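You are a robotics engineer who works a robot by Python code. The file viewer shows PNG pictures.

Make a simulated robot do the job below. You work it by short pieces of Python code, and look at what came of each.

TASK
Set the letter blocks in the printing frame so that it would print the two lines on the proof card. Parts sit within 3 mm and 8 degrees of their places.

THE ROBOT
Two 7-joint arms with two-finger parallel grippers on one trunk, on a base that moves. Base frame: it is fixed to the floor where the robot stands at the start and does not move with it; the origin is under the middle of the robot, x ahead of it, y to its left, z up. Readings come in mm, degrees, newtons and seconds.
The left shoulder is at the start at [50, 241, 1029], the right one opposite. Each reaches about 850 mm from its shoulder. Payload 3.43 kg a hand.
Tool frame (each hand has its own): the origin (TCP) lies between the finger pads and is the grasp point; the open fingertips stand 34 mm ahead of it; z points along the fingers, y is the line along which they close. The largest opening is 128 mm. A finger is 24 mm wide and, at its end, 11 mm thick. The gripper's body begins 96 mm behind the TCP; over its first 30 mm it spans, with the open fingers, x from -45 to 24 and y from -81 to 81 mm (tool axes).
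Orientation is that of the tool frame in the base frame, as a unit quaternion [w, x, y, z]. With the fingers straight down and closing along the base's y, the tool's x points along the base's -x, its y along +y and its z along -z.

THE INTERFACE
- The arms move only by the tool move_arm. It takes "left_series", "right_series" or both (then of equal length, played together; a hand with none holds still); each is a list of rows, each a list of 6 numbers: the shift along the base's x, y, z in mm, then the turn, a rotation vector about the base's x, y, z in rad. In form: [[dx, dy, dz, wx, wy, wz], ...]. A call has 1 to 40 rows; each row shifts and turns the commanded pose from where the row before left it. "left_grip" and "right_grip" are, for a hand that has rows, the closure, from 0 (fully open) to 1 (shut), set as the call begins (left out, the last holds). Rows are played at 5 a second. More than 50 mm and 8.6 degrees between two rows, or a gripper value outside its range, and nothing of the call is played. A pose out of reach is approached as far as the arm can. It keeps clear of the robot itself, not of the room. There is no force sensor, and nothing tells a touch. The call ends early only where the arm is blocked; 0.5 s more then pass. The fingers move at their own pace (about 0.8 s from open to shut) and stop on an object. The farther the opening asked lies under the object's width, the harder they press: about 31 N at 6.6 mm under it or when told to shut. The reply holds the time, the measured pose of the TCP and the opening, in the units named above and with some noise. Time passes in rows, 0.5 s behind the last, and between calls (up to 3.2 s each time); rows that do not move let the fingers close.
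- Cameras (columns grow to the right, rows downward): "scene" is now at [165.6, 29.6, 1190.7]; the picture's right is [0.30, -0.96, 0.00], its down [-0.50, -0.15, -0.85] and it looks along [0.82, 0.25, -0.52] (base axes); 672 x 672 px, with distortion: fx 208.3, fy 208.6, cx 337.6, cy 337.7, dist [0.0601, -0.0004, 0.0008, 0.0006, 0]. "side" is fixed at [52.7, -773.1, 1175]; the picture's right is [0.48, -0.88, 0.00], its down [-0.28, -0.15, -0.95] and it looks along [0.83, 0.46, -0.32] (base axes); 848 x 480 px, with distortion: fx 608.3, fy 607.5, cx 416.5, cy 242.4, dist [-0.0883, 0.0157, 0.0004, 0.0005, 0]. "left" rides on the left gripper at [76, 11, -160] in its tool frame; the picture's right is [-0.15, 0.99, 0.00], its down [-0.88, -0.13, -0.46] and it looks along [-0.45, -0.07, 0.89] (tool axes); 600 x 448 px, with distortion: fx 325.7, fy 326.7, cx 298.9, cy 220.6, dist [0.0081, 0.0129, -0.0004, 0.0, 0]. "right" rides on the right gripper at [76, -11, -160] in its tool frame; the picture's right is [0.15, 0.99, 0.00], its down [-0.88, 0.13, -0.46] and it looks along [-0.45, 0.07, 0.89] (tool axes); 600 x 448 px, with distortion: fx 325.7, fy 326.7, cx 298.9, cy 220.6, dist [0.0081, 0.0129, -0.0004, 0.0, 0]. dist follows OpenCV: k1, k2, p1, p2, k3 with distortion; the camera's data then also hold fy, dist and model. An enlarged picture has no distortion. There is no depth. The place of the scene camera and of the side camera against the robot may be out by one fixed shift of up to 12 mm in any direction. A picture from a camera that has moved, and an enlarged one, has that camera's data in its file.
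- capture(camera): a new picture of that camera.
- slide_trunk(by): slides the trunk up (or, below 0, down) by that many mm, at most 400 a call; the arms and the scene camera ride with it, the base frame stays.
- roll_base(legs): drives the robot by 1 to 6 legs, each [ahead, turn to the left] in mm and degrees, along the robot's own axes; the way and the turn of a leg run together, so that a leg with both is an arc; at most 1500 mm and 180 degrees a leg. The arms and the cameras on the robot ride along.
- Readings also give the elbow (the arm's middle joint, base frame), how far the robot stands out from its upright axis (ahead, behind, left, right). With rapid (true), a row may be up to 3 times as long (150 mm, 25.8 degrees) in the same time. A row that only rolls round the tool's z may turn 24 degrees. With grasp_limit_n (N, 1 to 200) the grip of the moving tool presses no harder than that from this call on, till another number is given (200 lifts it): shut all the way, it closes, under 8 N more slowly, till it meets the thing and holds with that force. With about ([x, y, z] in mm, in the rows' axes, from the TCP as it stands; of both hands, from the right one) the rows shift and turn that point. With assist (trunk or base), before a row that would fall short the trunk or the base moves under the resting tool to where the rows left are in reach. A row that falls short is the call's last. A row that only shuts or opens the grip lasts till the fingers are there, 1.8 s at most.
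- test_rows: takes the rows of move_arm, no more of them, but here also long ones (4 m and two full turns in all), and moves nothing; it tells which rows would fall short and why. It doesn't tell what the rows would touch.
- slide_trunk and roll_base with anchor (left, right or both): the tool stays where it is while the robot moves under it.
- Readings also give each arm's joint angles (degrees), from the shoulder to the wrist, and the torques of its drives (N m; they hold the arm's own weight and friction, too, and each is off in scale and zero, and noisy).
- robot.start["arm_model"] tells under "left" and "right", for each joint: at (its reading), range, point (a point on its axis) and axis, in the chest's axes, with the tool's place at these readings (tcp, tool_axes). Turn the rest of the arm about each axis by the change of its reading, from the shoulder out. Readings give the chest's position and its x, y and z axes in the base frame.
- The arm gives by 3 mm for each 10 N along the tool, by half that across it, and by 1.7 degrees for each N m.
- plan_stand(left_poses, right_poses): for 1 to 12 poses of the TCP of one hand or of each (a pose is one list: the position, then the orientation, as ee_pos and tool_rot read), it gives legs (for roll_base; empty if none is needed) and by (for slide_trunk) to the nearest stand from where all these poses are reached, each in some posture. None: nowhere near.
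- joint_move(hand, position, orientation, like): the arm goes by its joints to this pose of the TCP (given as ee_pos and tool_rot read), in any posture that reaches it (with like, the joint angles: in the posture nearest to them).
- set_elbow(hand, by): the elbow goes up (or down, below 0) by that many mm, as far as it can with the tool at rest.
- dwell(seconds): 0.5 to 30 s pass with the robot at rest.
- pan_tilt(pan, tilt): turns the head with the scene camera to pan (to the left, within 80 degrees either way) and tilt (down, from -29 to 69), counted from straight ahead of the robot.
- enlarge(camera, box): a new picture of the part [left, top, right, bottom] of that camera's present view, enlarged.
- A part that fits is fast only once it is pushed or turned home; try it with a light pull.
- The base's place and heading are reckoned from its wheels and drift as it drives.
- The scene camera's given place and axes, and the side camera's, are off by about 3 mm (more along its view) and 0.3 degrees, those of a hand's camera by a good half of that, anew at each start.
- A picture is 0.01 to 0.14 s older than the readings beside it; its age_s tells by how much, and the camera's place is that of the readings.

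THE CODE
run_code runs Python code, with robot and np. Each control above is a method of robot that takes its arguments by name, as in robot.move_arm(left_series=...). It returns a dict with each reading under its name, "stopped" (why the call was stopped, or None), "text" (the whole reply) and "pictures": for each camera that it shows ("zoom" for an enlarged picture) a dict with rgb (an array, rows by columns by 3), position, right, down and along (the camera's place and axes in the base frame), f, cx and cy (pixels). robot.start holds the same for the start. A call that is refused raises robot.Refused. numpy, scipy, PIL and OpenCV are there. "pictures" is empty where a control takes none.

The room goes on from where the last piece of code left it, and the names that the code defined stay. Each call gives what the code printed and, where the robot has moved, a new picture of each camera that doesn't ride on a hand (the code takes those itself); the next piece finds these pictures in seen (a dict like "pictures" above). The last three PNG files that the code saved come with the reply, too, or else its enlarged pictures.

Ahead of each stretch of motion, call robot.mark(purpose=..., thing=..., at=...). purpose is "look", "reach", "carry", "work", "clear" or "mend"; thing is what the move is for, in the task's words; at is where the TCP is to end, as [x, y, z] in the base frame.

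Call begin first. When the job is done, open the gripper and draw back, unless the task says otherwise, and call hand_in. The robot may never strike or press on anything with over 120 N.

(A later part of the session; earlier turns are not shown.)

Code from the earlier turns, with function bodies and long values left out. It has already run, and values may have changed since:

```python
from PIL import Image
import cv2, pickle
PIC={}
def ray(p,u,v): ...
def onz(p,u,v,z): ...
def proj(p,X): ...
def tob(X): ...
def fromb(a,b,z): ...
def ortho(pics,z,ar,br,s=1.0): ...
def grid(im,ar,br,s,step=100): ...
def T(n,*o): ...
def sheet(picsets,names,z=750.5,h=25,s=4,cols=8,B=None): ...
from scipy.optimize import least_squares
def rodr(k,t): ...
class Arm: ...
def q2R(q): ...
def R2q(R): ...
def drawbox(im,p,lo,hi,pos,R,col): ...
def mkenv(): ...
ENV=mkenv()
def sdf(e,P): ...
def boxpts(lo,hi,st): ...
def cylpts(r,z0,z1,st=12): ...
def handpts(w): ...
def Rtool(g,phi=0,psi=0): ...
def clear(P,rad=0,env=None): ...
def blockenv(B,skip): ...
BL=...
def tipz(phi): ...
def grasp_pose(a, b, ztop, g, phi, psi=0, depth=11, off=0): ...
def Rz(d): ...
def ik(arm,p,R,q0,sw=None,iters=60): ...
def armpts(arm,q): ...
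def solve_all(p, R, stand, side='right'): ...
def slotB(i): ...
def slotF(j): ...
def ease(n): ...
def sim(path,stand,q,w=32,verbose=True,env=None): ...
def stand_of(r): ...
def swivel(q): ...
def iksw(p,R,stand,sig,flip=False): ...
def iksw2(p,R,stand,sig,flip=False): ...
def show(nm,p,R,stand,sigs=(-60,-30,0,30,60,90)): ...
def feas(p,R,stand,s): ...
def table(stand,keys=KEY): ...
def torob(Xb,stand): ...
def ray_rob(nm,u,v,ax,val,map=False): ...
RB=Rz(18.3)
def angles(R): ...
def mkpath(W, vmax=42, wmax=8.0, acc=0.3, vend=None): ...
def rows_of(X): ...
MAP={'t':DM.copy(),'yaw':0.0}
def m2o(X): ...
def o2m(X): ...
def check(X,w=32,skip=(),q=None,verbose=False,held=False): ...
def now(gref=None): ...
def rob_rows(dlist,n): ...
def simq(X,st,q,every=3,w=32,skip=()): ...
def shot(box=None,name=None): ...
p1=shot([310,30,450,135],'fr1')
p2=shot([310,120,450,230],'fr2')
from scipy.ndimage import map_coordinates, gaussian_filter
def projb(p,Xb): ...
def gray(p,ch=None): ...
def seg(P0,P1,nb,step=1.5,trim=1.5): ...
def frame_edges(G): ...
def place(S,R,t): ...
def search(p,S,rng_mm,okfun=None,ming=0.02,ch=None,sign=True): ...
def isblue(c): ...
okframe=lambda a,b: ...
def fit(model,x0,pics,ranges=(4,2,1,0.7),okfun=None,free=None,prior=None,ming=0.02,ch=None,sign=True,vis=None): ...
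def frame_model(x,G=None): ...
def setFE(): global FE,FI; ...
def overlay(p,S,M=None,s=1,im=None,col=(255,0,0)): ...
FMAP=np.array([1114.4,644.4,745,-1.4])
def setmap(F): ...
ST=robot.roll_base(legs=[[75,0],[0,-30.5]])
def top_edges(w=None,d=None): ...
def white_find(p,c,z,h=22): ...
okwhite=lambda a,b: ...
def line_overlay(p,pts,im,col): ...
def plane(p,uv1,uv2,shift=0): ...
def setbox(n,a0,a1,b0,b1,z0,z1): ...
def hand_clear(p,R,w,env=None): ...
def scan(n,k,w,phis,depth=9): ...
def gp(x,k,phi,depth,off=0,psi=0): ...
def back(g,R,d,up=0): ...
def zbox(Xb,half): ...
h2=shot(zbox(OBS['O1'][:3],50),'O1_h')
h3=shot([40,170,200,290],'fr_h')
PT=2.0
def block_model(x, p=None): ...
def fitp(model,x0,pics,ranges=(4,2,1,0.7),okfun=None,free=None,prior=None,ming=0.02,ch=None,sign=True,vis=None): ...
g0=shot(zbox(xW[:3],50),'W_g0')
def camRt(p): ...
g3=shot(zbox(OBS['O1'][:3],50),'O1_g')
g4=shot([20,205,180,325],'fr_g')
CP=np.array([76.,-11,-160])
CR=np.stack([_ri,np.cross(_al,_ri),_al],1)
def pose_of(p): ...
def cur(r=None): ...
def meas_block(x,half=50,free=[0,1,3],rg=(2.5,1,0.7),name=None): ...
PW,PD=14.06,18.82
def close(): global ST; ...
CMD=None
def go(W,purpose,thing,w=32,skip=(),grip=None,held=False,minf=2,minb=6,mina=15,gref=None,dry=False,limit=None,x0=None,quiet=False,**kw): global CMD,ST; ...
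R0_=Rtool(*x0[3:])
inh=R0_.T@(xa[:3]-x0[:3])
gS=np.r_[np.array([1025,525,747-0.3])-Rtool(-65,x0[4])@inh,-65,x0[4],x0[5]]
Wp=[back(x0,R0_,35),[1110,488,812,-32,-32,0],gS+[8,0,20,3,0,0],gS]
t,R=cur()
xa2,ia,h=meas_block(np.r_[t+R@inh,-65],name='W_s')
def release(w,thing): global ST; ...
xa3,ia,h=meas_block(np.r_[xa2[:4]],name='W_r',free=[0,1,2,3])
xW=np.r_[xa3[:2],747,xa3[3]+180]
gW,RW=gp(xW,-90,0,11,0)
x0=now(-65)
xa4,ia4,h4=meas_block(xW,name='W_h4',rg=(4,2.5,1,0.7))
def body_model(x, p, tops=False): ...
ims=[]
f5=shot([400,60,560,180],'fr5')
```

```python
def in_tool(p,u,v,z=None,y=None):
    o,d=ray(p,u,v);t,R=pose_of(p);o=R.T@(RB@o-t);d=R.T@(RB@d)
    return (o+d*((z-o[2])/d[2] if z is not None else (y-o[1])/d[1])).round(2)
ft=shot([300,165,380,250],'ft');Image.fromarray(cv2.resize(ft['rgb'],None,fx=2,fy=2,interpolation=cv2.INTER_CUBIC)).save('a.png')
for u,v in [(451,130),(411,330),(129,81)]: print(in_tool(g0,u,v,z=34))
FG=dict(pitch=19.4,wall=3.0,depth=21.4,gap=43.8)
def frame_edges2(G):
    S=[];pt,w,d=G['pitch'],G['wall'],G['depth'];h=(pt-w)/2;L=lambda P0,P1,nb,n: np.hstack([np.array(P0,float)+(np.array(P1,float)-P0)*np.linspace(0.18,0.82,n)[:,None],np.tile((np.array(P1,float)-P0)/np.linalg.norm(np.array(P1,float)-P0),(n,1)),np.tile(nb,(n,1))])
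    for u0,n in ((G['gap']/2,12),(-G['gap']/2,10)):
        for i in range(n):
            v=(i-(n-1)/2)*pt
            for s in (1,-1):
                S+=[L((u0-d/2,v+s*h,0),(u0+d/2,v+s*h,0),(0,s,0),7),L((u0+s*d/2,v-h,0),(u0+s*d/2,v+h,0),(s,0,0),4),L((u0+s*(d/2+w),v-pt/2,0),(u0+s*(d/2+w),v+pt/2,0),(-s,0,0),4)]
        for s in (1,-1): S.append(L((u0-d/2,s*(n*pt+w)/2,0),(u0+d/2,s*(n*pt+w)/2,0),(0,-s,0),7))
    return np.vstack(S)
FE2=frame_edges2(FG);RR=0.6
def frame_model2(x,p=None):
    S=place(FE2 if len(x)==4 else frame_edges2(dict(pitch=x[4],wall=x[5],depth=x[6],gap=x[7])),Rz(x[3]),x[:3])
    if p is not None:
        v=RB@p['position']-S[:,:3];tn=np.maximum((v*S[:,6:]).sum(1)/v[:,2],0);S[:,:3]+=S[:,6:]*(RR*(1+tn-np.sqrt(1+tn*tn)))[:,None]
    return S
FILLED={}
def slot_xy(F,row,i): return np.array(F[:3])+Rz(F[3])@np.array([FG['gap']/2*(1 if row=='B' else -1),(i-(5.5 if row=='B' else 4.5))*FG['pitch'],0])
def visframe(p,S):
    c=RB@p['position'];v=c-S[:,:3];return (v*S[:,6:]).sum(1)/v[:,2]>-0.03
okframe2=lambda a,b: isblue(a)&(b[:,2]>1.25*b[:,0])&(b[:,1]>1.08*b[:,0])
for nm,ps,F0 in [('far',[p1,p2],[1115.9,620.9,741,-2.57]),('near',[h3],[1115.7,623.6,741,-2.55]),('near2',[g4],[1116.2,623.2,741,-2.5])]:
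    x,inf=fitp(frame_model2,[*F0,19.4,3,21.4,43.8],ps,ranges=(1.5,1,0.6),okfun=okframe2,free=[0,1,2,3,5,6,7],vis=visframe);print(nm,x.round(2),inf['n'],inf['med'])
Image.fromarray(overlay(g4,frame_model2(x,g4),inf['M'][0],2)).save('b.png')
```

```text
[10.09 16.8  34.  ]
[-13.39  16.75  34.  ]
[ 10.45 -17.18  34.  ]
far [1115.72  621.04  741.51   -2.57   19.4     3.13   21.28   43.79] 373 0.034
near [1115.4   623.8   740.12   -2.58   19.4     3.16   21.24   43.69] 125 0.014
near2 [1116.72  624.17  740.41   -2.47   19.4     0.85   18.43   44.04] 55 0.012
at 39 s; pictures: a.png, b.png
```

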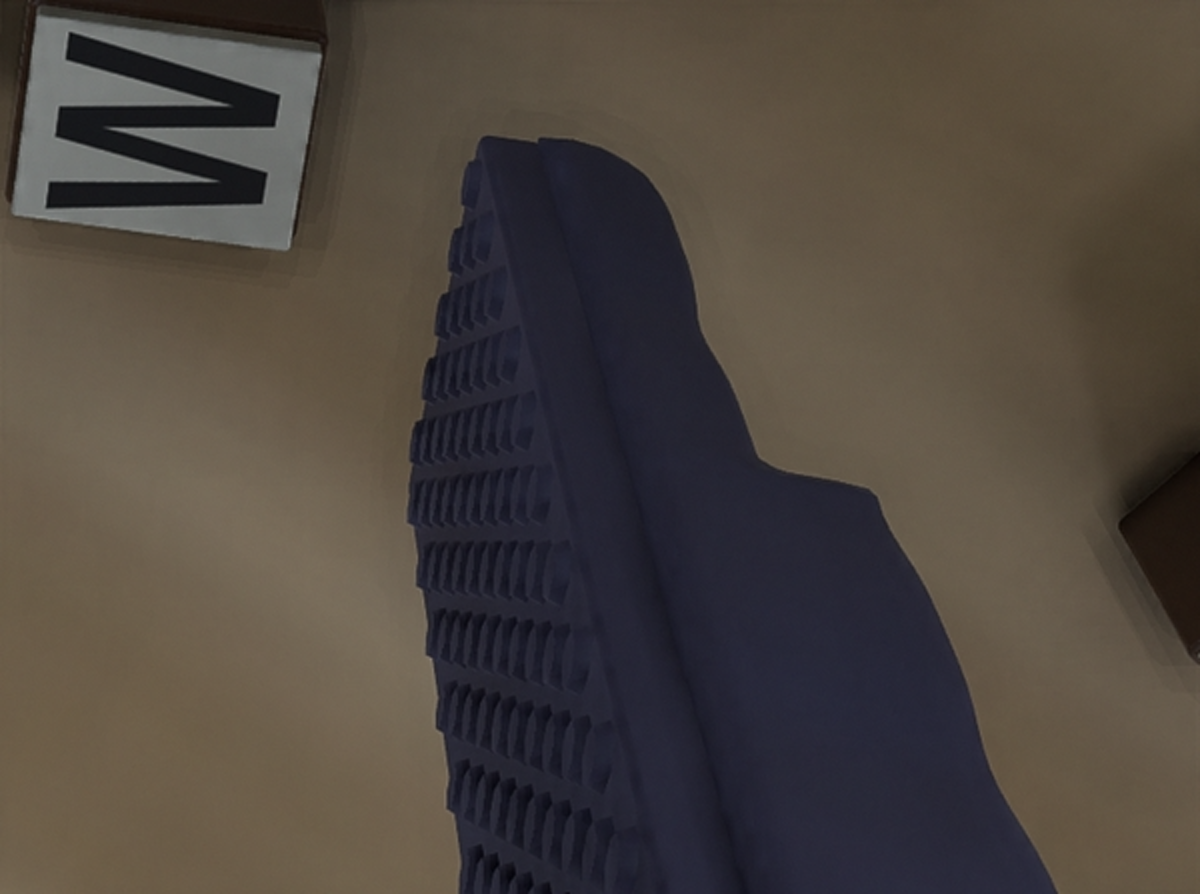

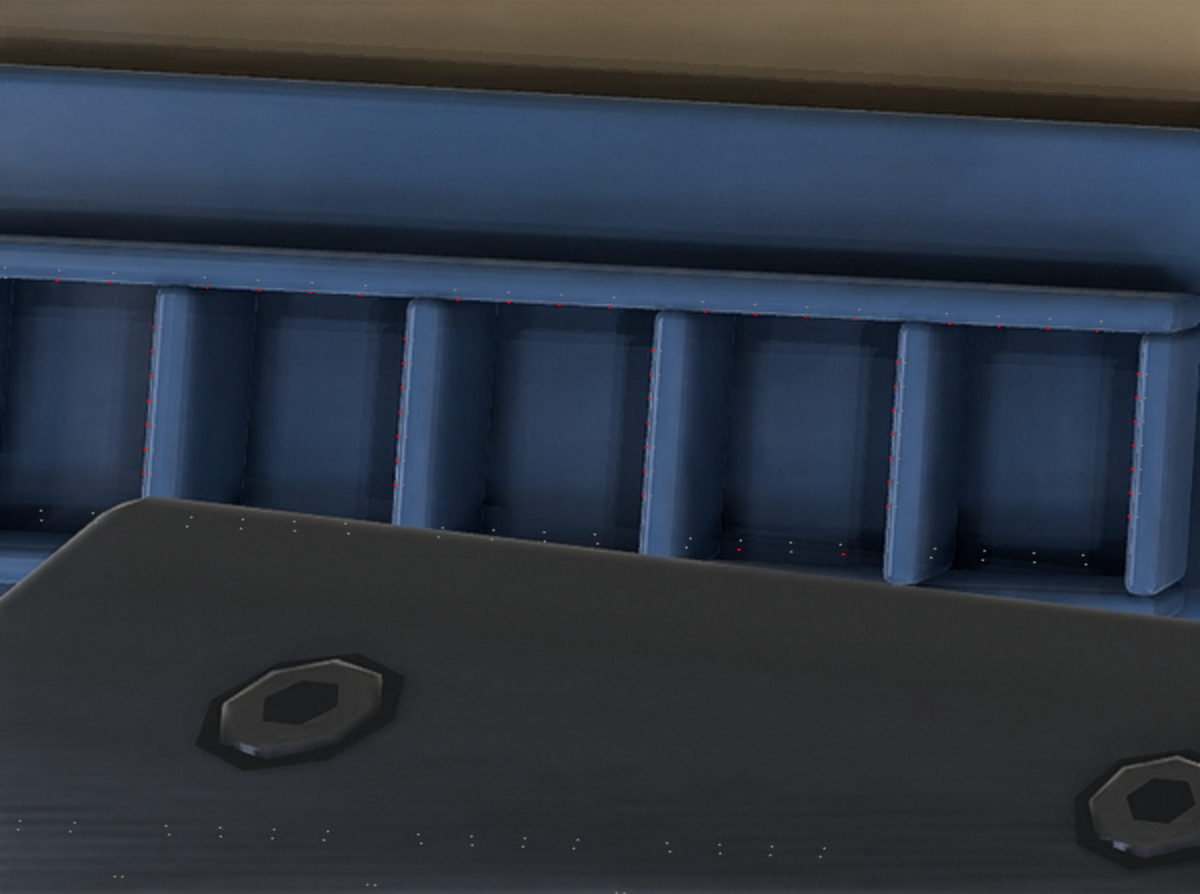

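```python
FG=dict(pitch=19.4,wall=3.1,depth=21.3,gap=43.75);FE2=frame_edges2(FG)
HELD={}
def descend_close(n,xb,k,phi,off,depth=11,w=34,thing=None,psi=0,minf=2):
    # xb: block measured in the picture just taken at the hover
    thing=thing or 'letter block '+n[0]
    g,R=gp(xb,k,phi,depth,off,psi)
    go([g],'reach',thing,w=w,skip=[n],vmax=18,acc=0.5,minf=minf)
    t,R2=cur();pred=t+R2@(R.T@(xb[:3]-g[:3]))
    xa,ia,h=meas_block(np.r_[pred,xb[3]],free=[0,1,2,3]);t,R2=pose_of(h)
    ok=ia['n']>35 and ia['med']<0.06 and np.linalg.norm(xa[:3]-pred)<3
    ims=[overlay(h,block_model(xa,h),ia['M'][0],1)[:447]]
    if ok:
        close();xc,ic,hc=meas_block(xa,free=[0,1,3]);tc,Rc=pose_of(hc);ims.append(overlay(hc,block_model(xc,hc),ic['M'][0],1)[:447])
        HELD.update(n=n,p0=R2.T@(xa[:3]-t),p=Rc.T@(xc[:3]-tc),up=Rc.T@np.array([0,0,1.]),k=k,phi=phi,H=24.,pic=hc,thing=thing)
    else: print('NOT CLOSED')
    Image.fromarray(np.hstack(ims)).save('a.png');return ok
xb,ia,h=meas_block(xa4,free=[0,1,2,3])
descend_close('W',xb[:4],-90,0,1.6);print(HELD['p0'],HELD['p'])
```

```text
block [1024.95  526.77  746.27  115.01   14.06   18.82    2.  ] 60 0.006 in tool [-0.16  0.2  55.74]
rows 4 fingers (10.0, 'frame', 4) body (62.8, 'sill', 0) arm (83.0, 'card', 4)  q [  71.   91. -111.   98.  -96.   50.   43.] sig 60
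t 40.5 err [ 0.5   0.43 -0.33  0.03  0.25  0.03] vsCMD [ 0.   2.3 -0.6 -0.2  0.4  0.1] w 34.2 q [  70.   91. -110.   98.  -96.   50.   43.] sig 60  
block [1024.43  526.45  746.18  114.94   14.06   18.82    2.  ] 60 0.016 in tool [-2.73  0.26 22.76]
closed, width 19.2
block [1023.97  528.27  746.18  115.14   14.06   18.82    2.  ] 60 0.041 in tool [-2.73 -0.42 23.05]
[-2.73464233  0.25815057 22.76449223] [-2.72628939 -0.41807815 23.04609687]
at 41 s; pictures: scene, side, a.png
```

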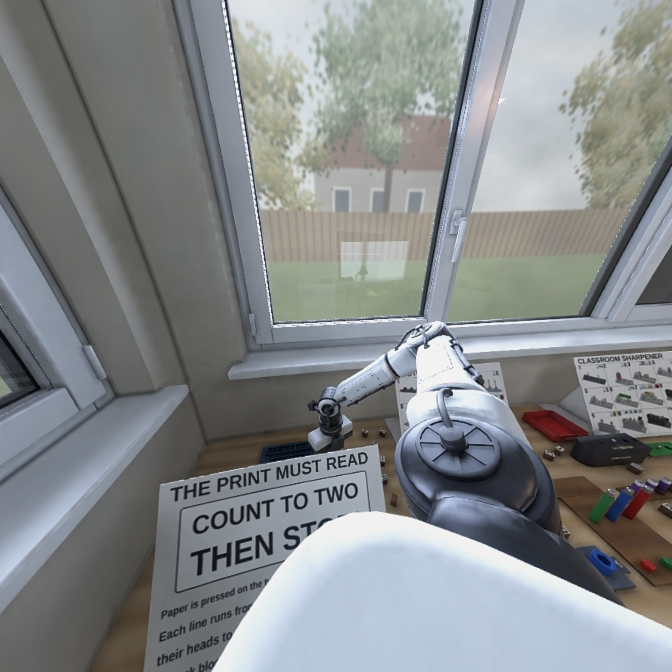

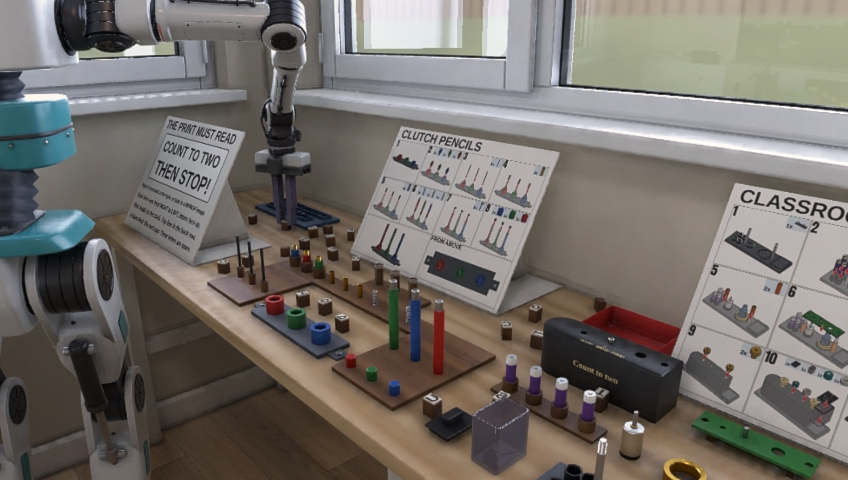

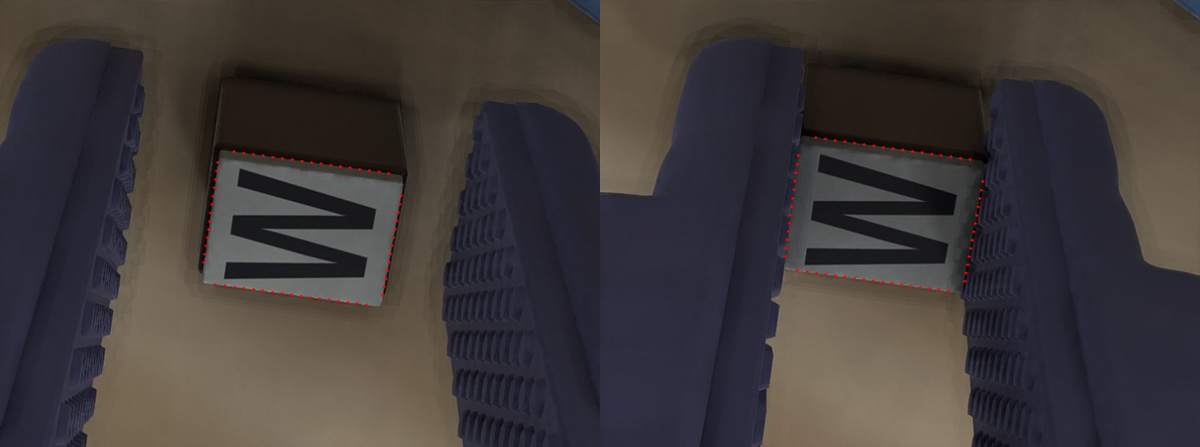

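```python
def projt(p,Xt):
    Xc=(np.atleast_2d(Xt)-CP)@CR; return np.stack([Xc[:,0]/Xc[:,2]*p['f']+p['cx'],Xc[:,1]/Xc[:,2]*p['f']+p['cy']],1)
def top_axes(up):
    ey=np.array([0,1.,0]);ex=np.cross(up,ey);ex/=np.linalg.norm(ex);return ex,ey   # ex: horizontal, toward the camera side
def patch(p,c,up,hx,hy,s=10):
    ex,ey=top_axes(up);gx,gy=np.meshgrid(np.arange(-hx*s,hx*s+1)/s,np.arange(-hy*s,hy*s+1)/s,indexing='ij')
    uv=projt(p,c+gx.reshape(-1,1)*ex+gy.reshape(-1,1)*ey).reshape(gx.shape+(2,)).astype(np.float32)
    return cv2.remap(gray(p).astype(np.float32),uv[...,0],uv[...,1],cv2.INTER_LINEAR)
def track(p,c0=None):
    # glyph shift against the picture taken just before closing
    up=HELD['up'];ex,ey=top_axes(up);hx,hy=(5.9,7.6) if HELD['k']%180 else (7.6,5.9)
    hp=lambda im: gaussian_filter(im,1)-gaussian_filter(im,12)
    A=hp(patch(HELD['ref'],HELD['p0'],up,hx,hy));c=np.array(HELD['p'] if c0 is None else c0,float)
    def f(v): return (hp(patch(p,c+v[0]*ex+v[1]*ey+v[2]*up,up,hx,hy))*v[3]-A)[3:-3,3:-3].ravel()
    best=min([(np.sum(f([dx,dy,0,1])**2),dx,dy) for dx in (-1,0,1) for dy in (-0.6,0,0.6)])
    s=least_squares(lambda v:f([v[0]-5,v[1]-5,0,v[2]]),[best[1]+5,best[2]+5,1],diff_step=0.01)
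    return c+(s.x[0]-5)*ex+(s.x[1]-5)*ey, round(float(np.sqrt(np.mean(s.fun**2))/A.std()),2)
print([k for k in PIC][-3:])
HELD['ref']=None
```

```text
['W_h4', 'fr5', 'ft']
at 41 s; pictures: none, as the robot has not moved
```

```python
def track(p,c0=None):
    up=HELD['up'];ex,ey=top_axes(up);hx,hy=(5.9,7.6) if HELD['k']%180 else (7.6,5.9)
    hp=lambda im: gaussian_filter(im,1)-gaussian_filter(im,12)
    A=hp(patch(HELD['ref'],HELD['pref'],up,hx,hy));c=np.array(HELD['p'] if c0 is None else c0,float)
    def f(v): return (hp(patch(p,c+v[0]*ex+v[1]*ey,up,hx,hy))*v[2]-A)[3:-3,3:-3].ravel()
    best=min([(np.sum(f([dx,dy,1])**2),dx,dy) for dx in (-1.6,-0.8,0,0.8,1.6) for dy in (-0.6,0,0.6)])
    s=least_squares(lambda v:f([v[0]-5,v[1]-5,v[2]]),[best[1]+5,best[2]+5,1],diff_step=0.01)
    return c+(s.x[0]-5)*ex+(s.x[1]-5)*ey, round(float(np.sqrt(np.mean(s.fun**2))/A.std()),2)
t,R=pose_of(h);HELD['ref']=h;HELD['pref']=R.T@(xb[:3]-t);HELD['p']=HELD['p0'].copy()
print(track(HELD['pic']))
HELD['p']=track(HELD['pic'])[0]
FR=np.array([1115.6,623.0,740.6,-2.55]);setmap(FR)
def place_pose(F,row,i,g,hgt,psi=0):
    # TCP pose that puts the held block's foot 'hgt' over the pocket's rim
    R=Rtool(g,HELD['phi'],psi);foot=HELD['p']-HELD['H']*HELD['up']
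    return np.r_[slot_xy(F,row,i)+[0,0,hgt]-R@foot,g,HELD['phi'],psi]
x0=now(25);gP=place_pose(FR,'B',10,FR[3]-90,7)
Wp=[x0+[0,0,22,0,0,0],[1075,620,812,-40,0,0],gP+[-4,-6,12,4,0,0],gP]
X=go(Wp,'carry','letter block W',w=20,skip=['W'],held=True,dry=True,x0=x0,vend=0.15)
o=check(X,20,['W'],held=True,verbose=True)
```

```text
(array([-2.61187842, -0.51213358, 22.76464654]), 0.12)
rows 21 fingers (12.9, 'frame', 0) body (6.0, 'sill', 21) arm (25.8, 'sill', 21) ('held', (5.8, 'rowB', 21)) q [  74.   56. -101.   50.  -81.   65.  144.] sig 71
0 [1027.  529.  769.   25.   -0.    0.] (12.9, 'frame') (71.8, 'sill') (83.7, 'card') [  70.   91. -110.   98.  -96.   49.   43.] sig 60 0
1 [1027.  529.  775.   25.   -0.    0.] (15.7, 'frame') (68.9, 'sill') (86.1, 'card') [  70.   92. -110.   99.  -96.   51.   43.] sig 61 0
2 [1027.  529.  793.   25.   -0.    0.] (30.0, 'frame') (63.0, 'sill') (93.3, 'card') [  72.   94. -108.  101.  -96.   54.   42.] sig 63 0
3 [1030.  537.  801.   19.   -0.    0.] (36.7, 'frame') (55.4, 'sill') (99.4, 'card') [  73.   94. -107.  101.  -96.   56.   48.] sig 65 0
4 [1035.  547.  805.   12.   -0.    0.] (39.7, 'rowF') (47.8, 'sill') (104.6, 'card') [  73.   92. -106.   99.  -95.   57.   56.] sig 66 0
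5 [1041.  557.  807.    4.   -0.    0.] (40.1, 'rowF') (41.9, 'sill') (109.1, 'card') [  74.   91. -106.   98.  -95.   58.   64.] sig 67 0
6 [1046.  568.  809.   -4.   -0.    0.] (39.5, 'rowF') (35.9, 'sill') (112.8, 'sill') [  74.   89. -105.   96.  -94.   59.   71.] sig 68 0
7 [1052.  579.  810.  -11.   -0.    0.] (37.4, 'rowF') (28.0, 'sill') (107.9, 'sill') [  75.   87. -105.   94.  -93.   60.   79.] sig 69 0
8 [1057.  589.  811.  -19.   -0.    0.] (36.7, 'rowF') (21.7, 'sill') (102.7, 'sill') [  75.   85. -104.   92.  -93.   61.   86.] sig 69 0
9 [1063.  600.  812.  -27.   -0.    0.] (37.0, 'rowF') (17.2, 'sill') (97.2, 'sill') [  75.   83. -104.   90.  -92.   61.   94.] sig 70 0
10 [1070.  611.  812.  -34.   -0.    0.] (37.3, 'rowF') (14.1, 'sill') (91.3, 'sill') [  76.   81. -104.   88.  -91.   62.  101.] sig 70 0
11 [1077.  623.  812.  -42.    0.    0.] (37.4, 'rowF') (12.3, 'sill') (84.9, 'sill') [  76.   78. -103.   85.  -90.   63.  108.] sig 71 0
12 [1086.  635.  812.  -50.    0.    0.] (37.3, 'rowF') (10.7, 'sill') (77.2, 'sill') [  76.   76. -103.   81.  -89.   63.  114.] sig 71 0
13 [1096.  648.  812.  -57.    0.    0.] (37.0, 'rowF') (9.5, 'sill') (68.3, 'sill') [  76.   73. -103.   77.  -88.   64.  121.] sig 71 0
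14 [1106.  662.  811.  -65.    0.    0.] (36.3, 'rowB') (9.2, 'sill') (58.8, 'sill') [  76.   70. -102.   72.  -87.   64.  126.] sig 71 0
15 [1116.  674.  810.  -72.    0.    0.] (35.4, 'rowB') (9.9, 'sill') (49.8, 'sill') [  76.   66. -102.   67.  -85.   65.  132.] sig 71 0
16 [1125.  684.  809.  -78.    0.    0.] (34.3, 'rowB') (11.6, 'sill') (42.4, 'sill') [  76.   64. -102.   62.  -84.   65.  136.] sig 72 0
17 [1131.  693.  808.  -84.    0.    0.] (33.2, 'rowF') (14.0, 'sill') (36.8, 'sill') [  75.   61. -102.   59.  -83.   66.  139.] sig 72 0
18 [1136.  699.  807.  -87.    0.    0.] (32.1, 'rowB') (12.0, 'sill') (32.6, 'sill') [  75.   60. -101.   56.  -82.   66.  142.] sig 72 0
19 [1139.  703.  803.  -90.    0.    0.] (28.3, 'rowB') (8.6, 'sill') (29.2, 'sill') [  75.   58. -101.   53.  -82.   66.  143.] sig 71 0
20 [1140.  706.  796.  -92.    0.    0.] (21.9, 'rowB') (6.6, 'sill') (26.6, 'sill') [  74.   57. -101.   51.  -81.   65.  144.] sig 71 0
21 [1141.  707.  794.  -93.    0.    0.] (19.8, 'rowB') (6.0, 'sill') (25.8, 'sill') [  74.   56. -101.   50.  -81.   65.  144.] sig 71 0
rows 21 fingers (12.9, 'frame', 0) body (6.0, 'sill', 21) arm (25.8, 'sill', 21) ('held', (5.8, 'rowB', 21)) q [  74.   56. -101.   50.  -81.   65.  144.] sig 71
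at 41 s; pictures: none, as the robot has not moved
```

```python
def psi_for(g,deg): return deg if Rtool(g,0,1)[0,2]>0 else -deg
def meas_place(row,i,F0=None,half=78,rg=(3,1.5,1,0.6),show=True,space=False):
    global FR
    F0=FR if F0 is None else F0
    s=slot_xy(F0,row,i);t,R=cur()
    c=t+R@HELD['p'];xh=R[:,0]*[1,1,0];xh/=np.linalg.norm(xh)
    other=np.array([-14.,0,0])*(1 if row=='B' else -1)
    pa=shot(zbox(s+xh*40+other,half));pb=shot(zbox((c+s)/2+xh*3,50))
    F,inf=fitp(frame_model2,F0,[pa,pb],ranges=rg,okfun=okframe2,vis=visframe)
    t,R=pose_of(pb)
    if HELD.get('ref') is not None:
        pin,q_=track(pb)
    else: pin,q_=track_space(pb)
    sl=pin-HELD['p'];HELD['p']=pin
    foot=t+R@(pin-HELD['H']*HELD['up']);d=Rz(F[3]).T@(foot-slot_xy(F,row,i));an=angles(R)
    dy=(an[0]-F[3]+45)%90-45
    print('frame',F.round(2),inf['n'],inf['med'],'| in hand',pin.round(2),'slip',sl.round(2),q_,'| foot-pocket (a,b,z)',d.round(2),'yaw',round(dy,2),'tilt',an[1:].round(2))
    FR=F.copy()
    if show:
        i1=overlay(pa,frame_model2(F,pa)[inf['M'][0][2]],None,1)[:447];i2=overlay(pb,frame_model2(F,pb)[inf['M'][1][2]],None,1)
        Image.fromarray(np.hstack([i1,i2[:447]])).save('a.png')
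    return d,dy,np.r_[t,an],inf
g=FR[3]-90;gP=place_pose(FR,'B',10,g,7,psi_for(g,1))
Wp=[x0+[0,0,22,0,0,0],[1062,620,812,-45,0,0],gP+[-5,-6,12,3,0,0],gP]
X=go(Wp,'carry','letter block W',w=20,skip=['W'],held=True,x0=x0,vend=0.15)
d,dy,xn,inf=meas_place('B',10)
```

```text
rows 21 fingers (12.9, 'frame', 0) body (10.9, 'sill', 21) arm (30.2, 'sill', 21) ('held', (5.6, 'rowB', 21)) q [  74.   57. -101.   52.  -82.   64.  146.] sig 71
t 46.0 err [ 0.79  0.72  0.87 -0.2  -0.06 -0.46] vsCMD [ 0.6  4.   0.5 -0.3  0.   0.1] w 19.2 q [  77.   57. -108.   52.  -78.   63.  146.] sig 67  
frame [1117.15  624.72  740.72   -2.44] 144 0.022 | in hand [-2.6  -0.52 22.76] slip [ 0.01 -0.01  0.  ] 0.1 | foot-pocket (a,b,z) [-0.91 -1.14  7.74] yaw -0.31 tilt [-0.06  0.54]
at 46 s; pictures: scene, side, a.png
```

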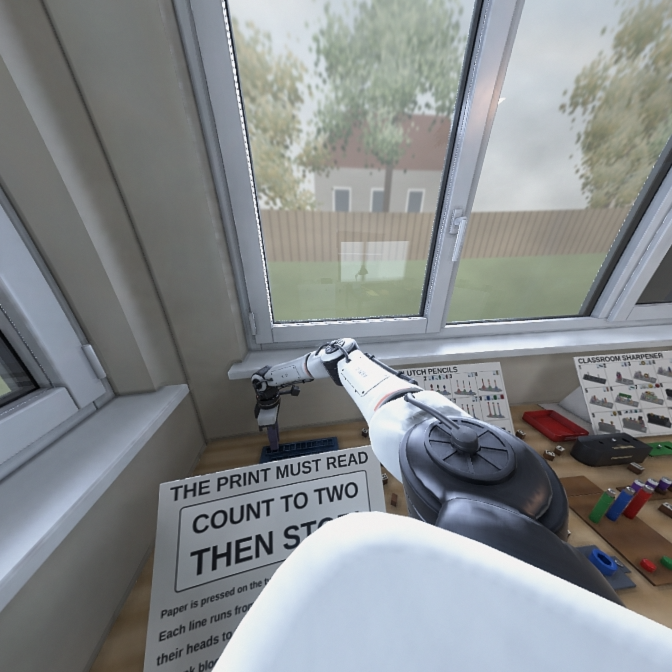

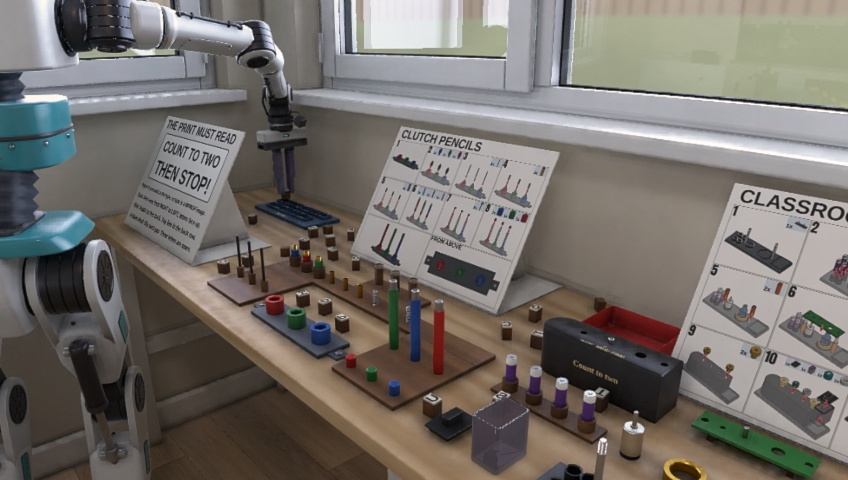

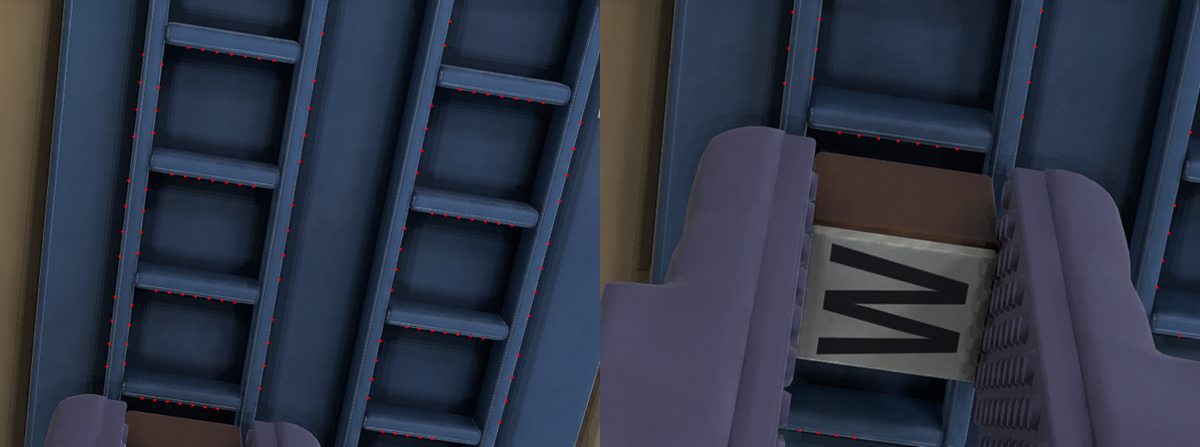

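```python
def nudge(xn,d,dy,hgt,thing,purpose='carry',lead=0.6,vmax=5):
    # cancel the measured offset first, finish straight down
    dl=-Rz(FR[3])@np.array([d[0],d[1],0]);dz=hgt-d[2]
    W=[xn+np.r_[dl+[0,0,dz*lead],-dy,0,0],xn+np.r_[dl+[0,0,dz],-dy,0,0]]
    return small(xn,W,purpose,thing,vmax)
def small(xn,W,purpose,thing,vmax=5,grip=None):
    global ST,CMD
    X=[xn]
    for w in W:
        n=max(1,int(np.ceil(np.linalg.norm(w[:3]-X[-1][:3])/vmax)));x0=X[-1]
        X+=[x0+(w-x0)*(k+1)/n for k in range(n)]
    X=np.array(X);robot.mark(purpose=purpose,thing=thing,at=[float(v) for v in (RB.T@X[-1,:3]).round(1)])
    a={} if grip is None else {'right_grip':float(1-grip/128)}
    ST=robot.move_arm(right_series=rows_of(X),**a);CMD=CMD+X[-1]-X[0]
    if ST['stopped']: print('STOPPED',ST['stopped'])
    return X
nudge(xn,d,dy,2,'letter block W')
d,dy,xn,inf=meas_place('B',10)
```

```text
frame [1117.08  625.36  740.25   -2.48] 124 0.025 | in hand [-2.65 -0.51 22.76] slip [-0.04  0.   -0.  ] 0.11 | foot-pocket (a,b,z) [-0.04 -1.16  1.95] yaw 0.2 tilt [-0.1   0.62]
at 47 s; pictures: scene, side, a.png
```

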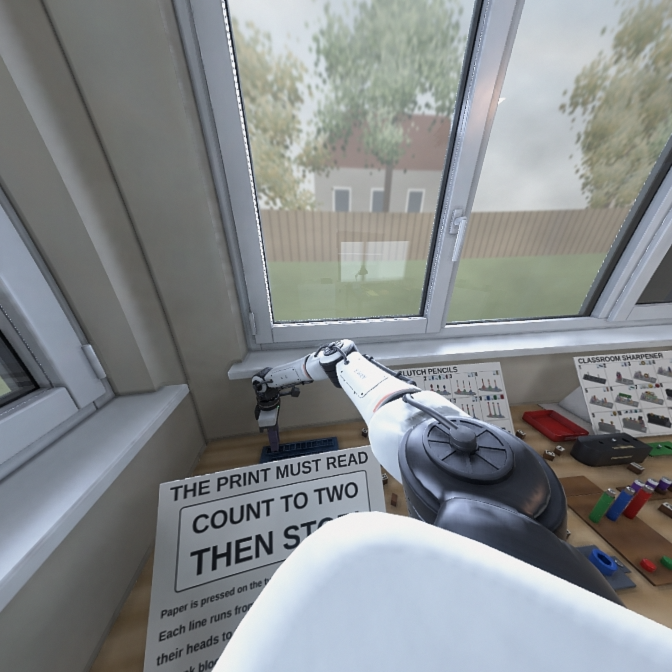

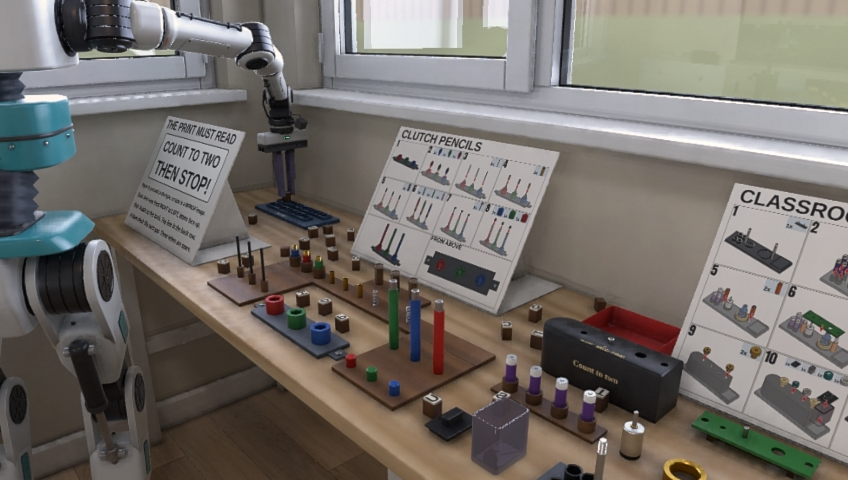

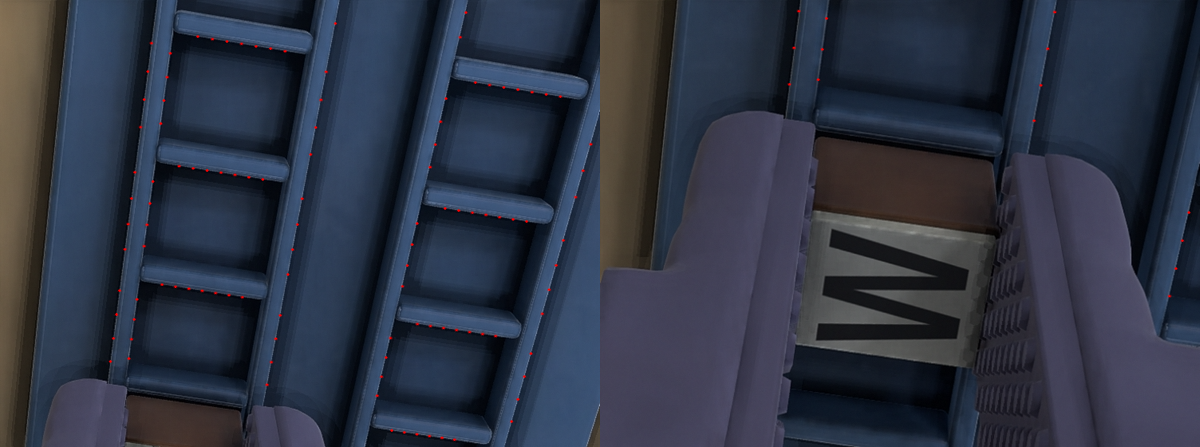

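```python
nudge(xn,d,dy*0,1.2,'letter block W',lead=1.0)
d,dy,xn,inf=meas_place('B',10)
```

```text
frame [1116.8   624.35  739.81   -2.46] 140 0.021 | in hand [-2.61 -0.52 22.76] slip [ 0.03 -0.    0.  ] 0.1 | foot-pocket (a,b,z) [ 0.09 -0.14  1.9 ] yaw 0.21 tilt [-0.09  0.59]
at 47 s; pictures: scene, side, a.png
```

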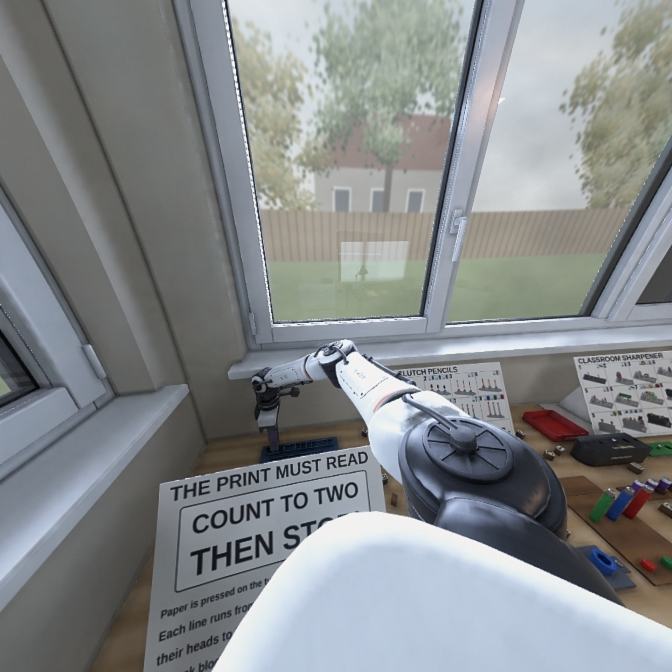

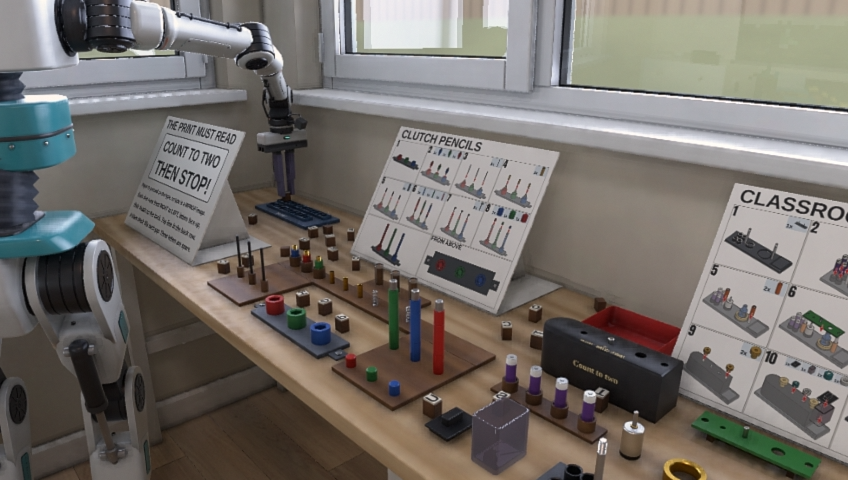

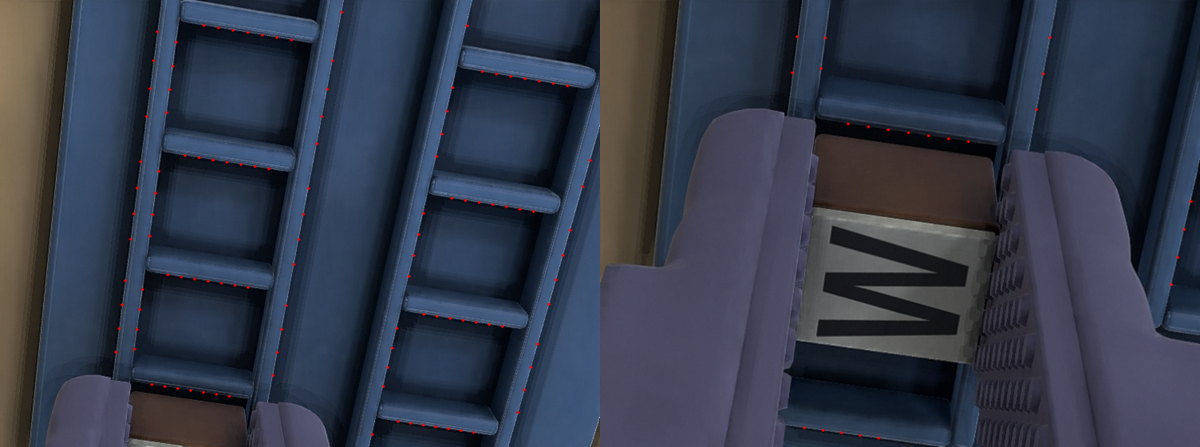

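```python
nudge(xn,d*[0,1,1],0,-3,'letter block W',lead=0.3,vmax=2.5)
d,dy,xn,inf=meas_place('B',10)
if d[2]<-1.5 and abs(HELD['p'][0]+2.6)<0.4:
    nudge(xn,d*[0,0,1],0,-8.2,'letter block W',lead=0.5,vmax=3)
    d,dy,xn,inf=meas_place('B',10)
```

```text
frame [1116.59  624.34  740.07   -2.47] 122 0.02 | in hand [-2.61 -0.51 22.76] slip [0. 0. 0.] 0.11 | foot-pocket (a,b,z) [ 0.55  0.31 -3.36] yaw 0.22 tilt [-0.24  0.59]
frame [1116.65  624.27  740.06   -2.39] 120 0.022 | in hand [-2.64 -0.5  22.76] slip [-0.03  0.02 -0.  ] 0.11 | foot-pocket (a,b,z) [ 0.28  0.13 -7.58] yaw 0.21 tilt [-0.04  0.6 ]
at 49 s; pictures: scene, side, a.png
```

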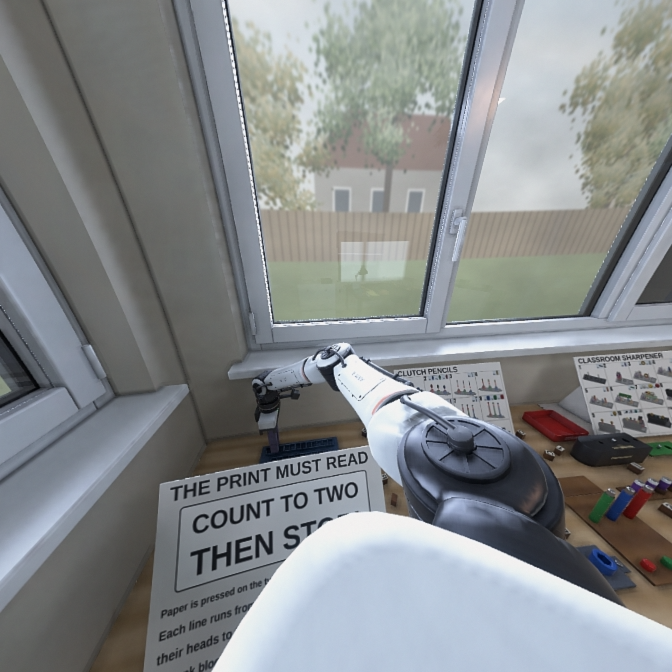

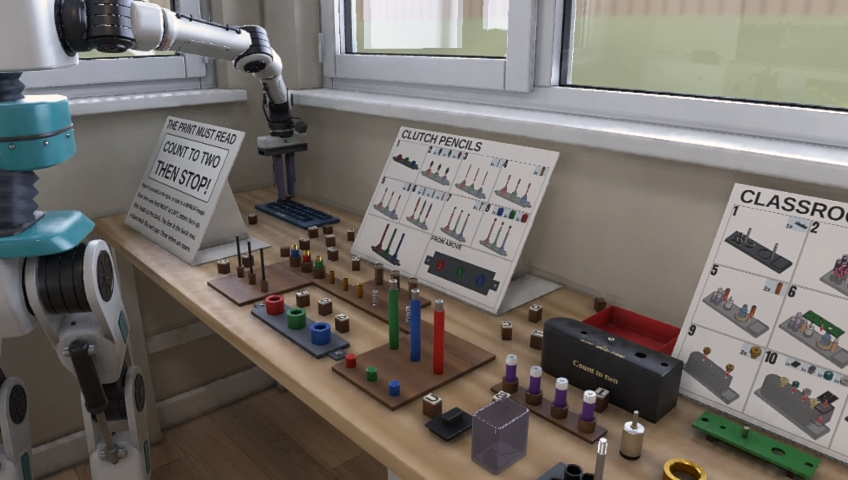

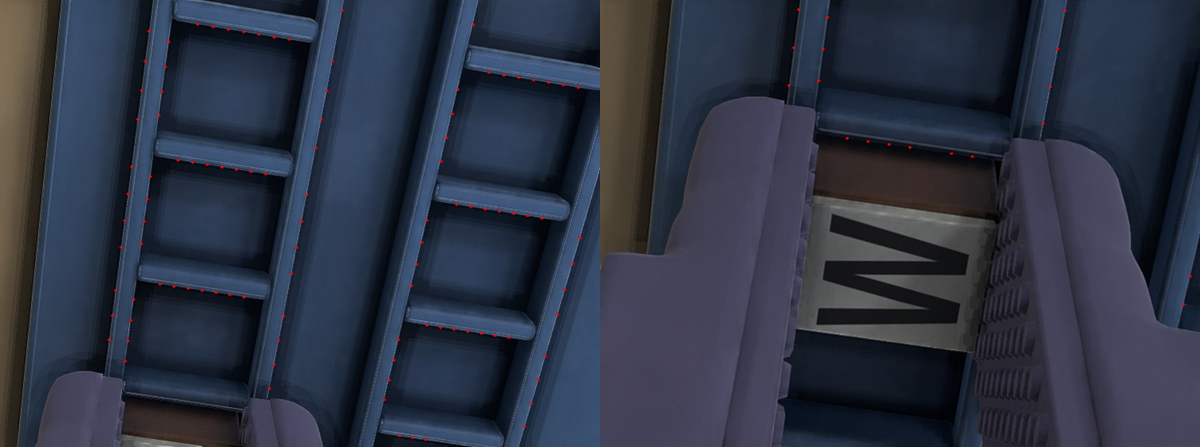

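```python
def seat_check(row,i,name,space=False):
    global FR
    s=slot_xy(FR,row,i);t,R=cur();xh=R[:,0]*[1,1,0];xh/=np.linalg.norm(xh)
    pa=shot(zbox(s+xh*40+np.array([-14.,0,0])*(1 if row=='B' else -1),78));pb=shot(zbox(s+[0,0,10],55))
    F,inf=fitp(frame_model2,FR,[pa,pb],ranges=(3,1.5,1,0.6),okfun=okframe2,vis=visframe);s=slot_xy(F,row,i)
    if not space:
        xa,ia=fitp(block_model,[*(s+[0,0,16]),F[3],PW,PD,PT],[pb],ranges=(2,1,0.7),okfun=okwhite,free=[0,1,2,3])
        print('seated',name,'offset',(Rz(F[3]).T@(xa[:3]-s)).round(2),'yaw',round(xa[3]-F[3],2),ia['n'],ia['med'])
    FR=F;FILLED[(row,i)]=name;BL.pop(name,None)
    m=o2m(s);ENV.append(('set_'+row+str(i),'b',np.array([m[0],m[1],737+(11 if space else 12)]),Rz(FMAP[3]),np.array([10,7.5,11 if space else 12])))
    return pb
release(33,'letter block W')
pb=seat_check('B',10,'W');Image.fromarray(pb['rgb']).save('a.png')
setmap(FR)
def bpose(n):
    a,b,al_=BL[n];return np.r_[m2o([a,b,751]),al_+MAP['yaw']]
x0=now(-92);xb=bpose('O2');g,R=gp(xb,-90,0,11,-1.4)
Wp=[x0+[0,0,22,0,0,0],[1090,560,830,-80,0,0],[1000,300,830,-52,0,0],back(g,R,34)]
X=go(Wp,'reach','letter block O',w=33,dry=True,x0=x0)
o=check(X,33,[],verbose=True)
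```

```text
opened 33.1
seated W offset [ 0.49 -0.09 16.77] yaw 0.06 60 0.026
rows 17 fingers (4.8, 'rowB', 0) body (8.9, 'sill', 0) arm (27.8, 'sill', 1)  q [  85.  135. -123.   89.  -85.   53.   56.] sig 59
0 [1141.  708.  779.  -92.   -0.    1.] (4.8, 'rowB') (8.9, 'sill') (27.9, 'sill') [  75.   54. -108.   48.  -76.   62.  143.] sig 65 0
1 [1141.  708.  786.  -92.   -0.    1.] (5.4, 'set_B10') (8.9, 'sill') (27.8, 'sill') [  76.   55. -108.   49.  -77.   62.  144.] sig 66 0
2 [1141.  707.  804.  -92.   -0.    1.] (15.1, 'set_B10') (9.7, 'sill') (30.7, 'sill') [  78.   57. -108.   52.  -78.   64.  145.] sig 67 0
3 [1132.  681.  817.  -90.   -0.    0.] (29.3, 'set_B10') (20.6, 'sill') (41.6, 'sill') [  81.   64. -109.   62.  -81.   64.  146.] sig 68 0
4 [1119.  644.  824.  -87.   -0.    0.] (50.0, 'rowF') (24.5, 'sill') (54.5, 'sill') [  83.   72. -110.   72.  -84.   64.  146.] sig 69 0
5 [1105.  605.  828.  -84.   -0.    0.] (54.0, 'rowF') (23.7, 'sill') (66.9, 'sill') [  84.   80. -111.   80.  -86.   64.  143.] sig 70 0
6 [1092.  565.  830.  -80.   -0.    0.] (55.8, 'rowB') (30.1, 'sill') (79.2, 'sill') [  85.   87. -111.   87.  -89.   64.  139.] sig 70 0
7 [1078.  526.  830.  -77.    0.    0.] (55.9, 'rowF') (40.8, 'sill') (92.2, 'sill') [  85.   94. -112.   92.  -91.   63.  134.] sig 70 0
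8 [1063.  488.  830.  -72.    0.    0.] (55.3, 'T1') (53.7, 'sill') (106.5, 'sill') [  84.  101. -112.   97.  -92.   62.  128.] sig 70 0
9 [1048.  449.  830.  -68.    0.    0.] (49.9, 'T1') (67.7, 'sill') (121.3, 'card') [  83.  108. -112.  101.  -93.   61.  120.] sig 69 0
10 [1033.  410.  830.  -63.    0.    0.] (49.9, 'T1') (76.8, 'sill') (119.0, 'card') [  82.  114. -113.  103.  -94.   60.  111.] sig 67 0
11 [1019.  371.  830.  -59.    0.    0.] (49.9, 'R') (68.1, 'pcard') (124.5, 'card') [  81.  120. -114.  104.  -93.   59.  102.] sig 66 0
12 [1007.  332.  830.  -55.    0.    0.] (49.9, '!') (68.6, 'pcard') (139.9, 'card') [  80.  126. -115.  104.  -92.   57.   91.] sig 64 0
13 [998. 291. 830. -51.   0.   0.] (41.3, 'pcard') (72.5, 'pcard') (162.8, 'card') [  80.  130. -116.  102.  -90.   56.   80.] sig 62 0
14 [992. 252. 822. -49.   0.   0.] (34.6, 'pcard') (66.1, 'pcard') (177.0, 'sill') [  81.  133. -118.   97.  -88.   55.   70.] sig 61 0
15 [988. 223. 812. -47.   0.   0.] (31.4, 'O2') (64.6, 'pcard') (179.2, 'sill') [  83.  135. -121.   93.  -86.   54.   62.] sig 60 0
16 [986. 205. 805. -46.   0.   0.] (25.2, 'O2') (63.3, 'pcard') (178.9, 'pcard') [  84.  135. -123.   90.  -85.   53.   58.] sig 59 0
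17 [985. 199. 803. -46.   0.   0.] (23.9, 'O2') (62.8, 'pcard') (178.3, 'pcard') [  85.  135. -123.   89.  -85.   53.   56.] sig 59 0
rows 17 fingers (4.8, 'rowB', 0) body (8.9, 'sill', 0) arm (27.8, 'sill', 1)  q [  85.  135. -123.   89.  -85.   53.   56.] sig 59
at 50 s; pictures: scene, side, a.png
```

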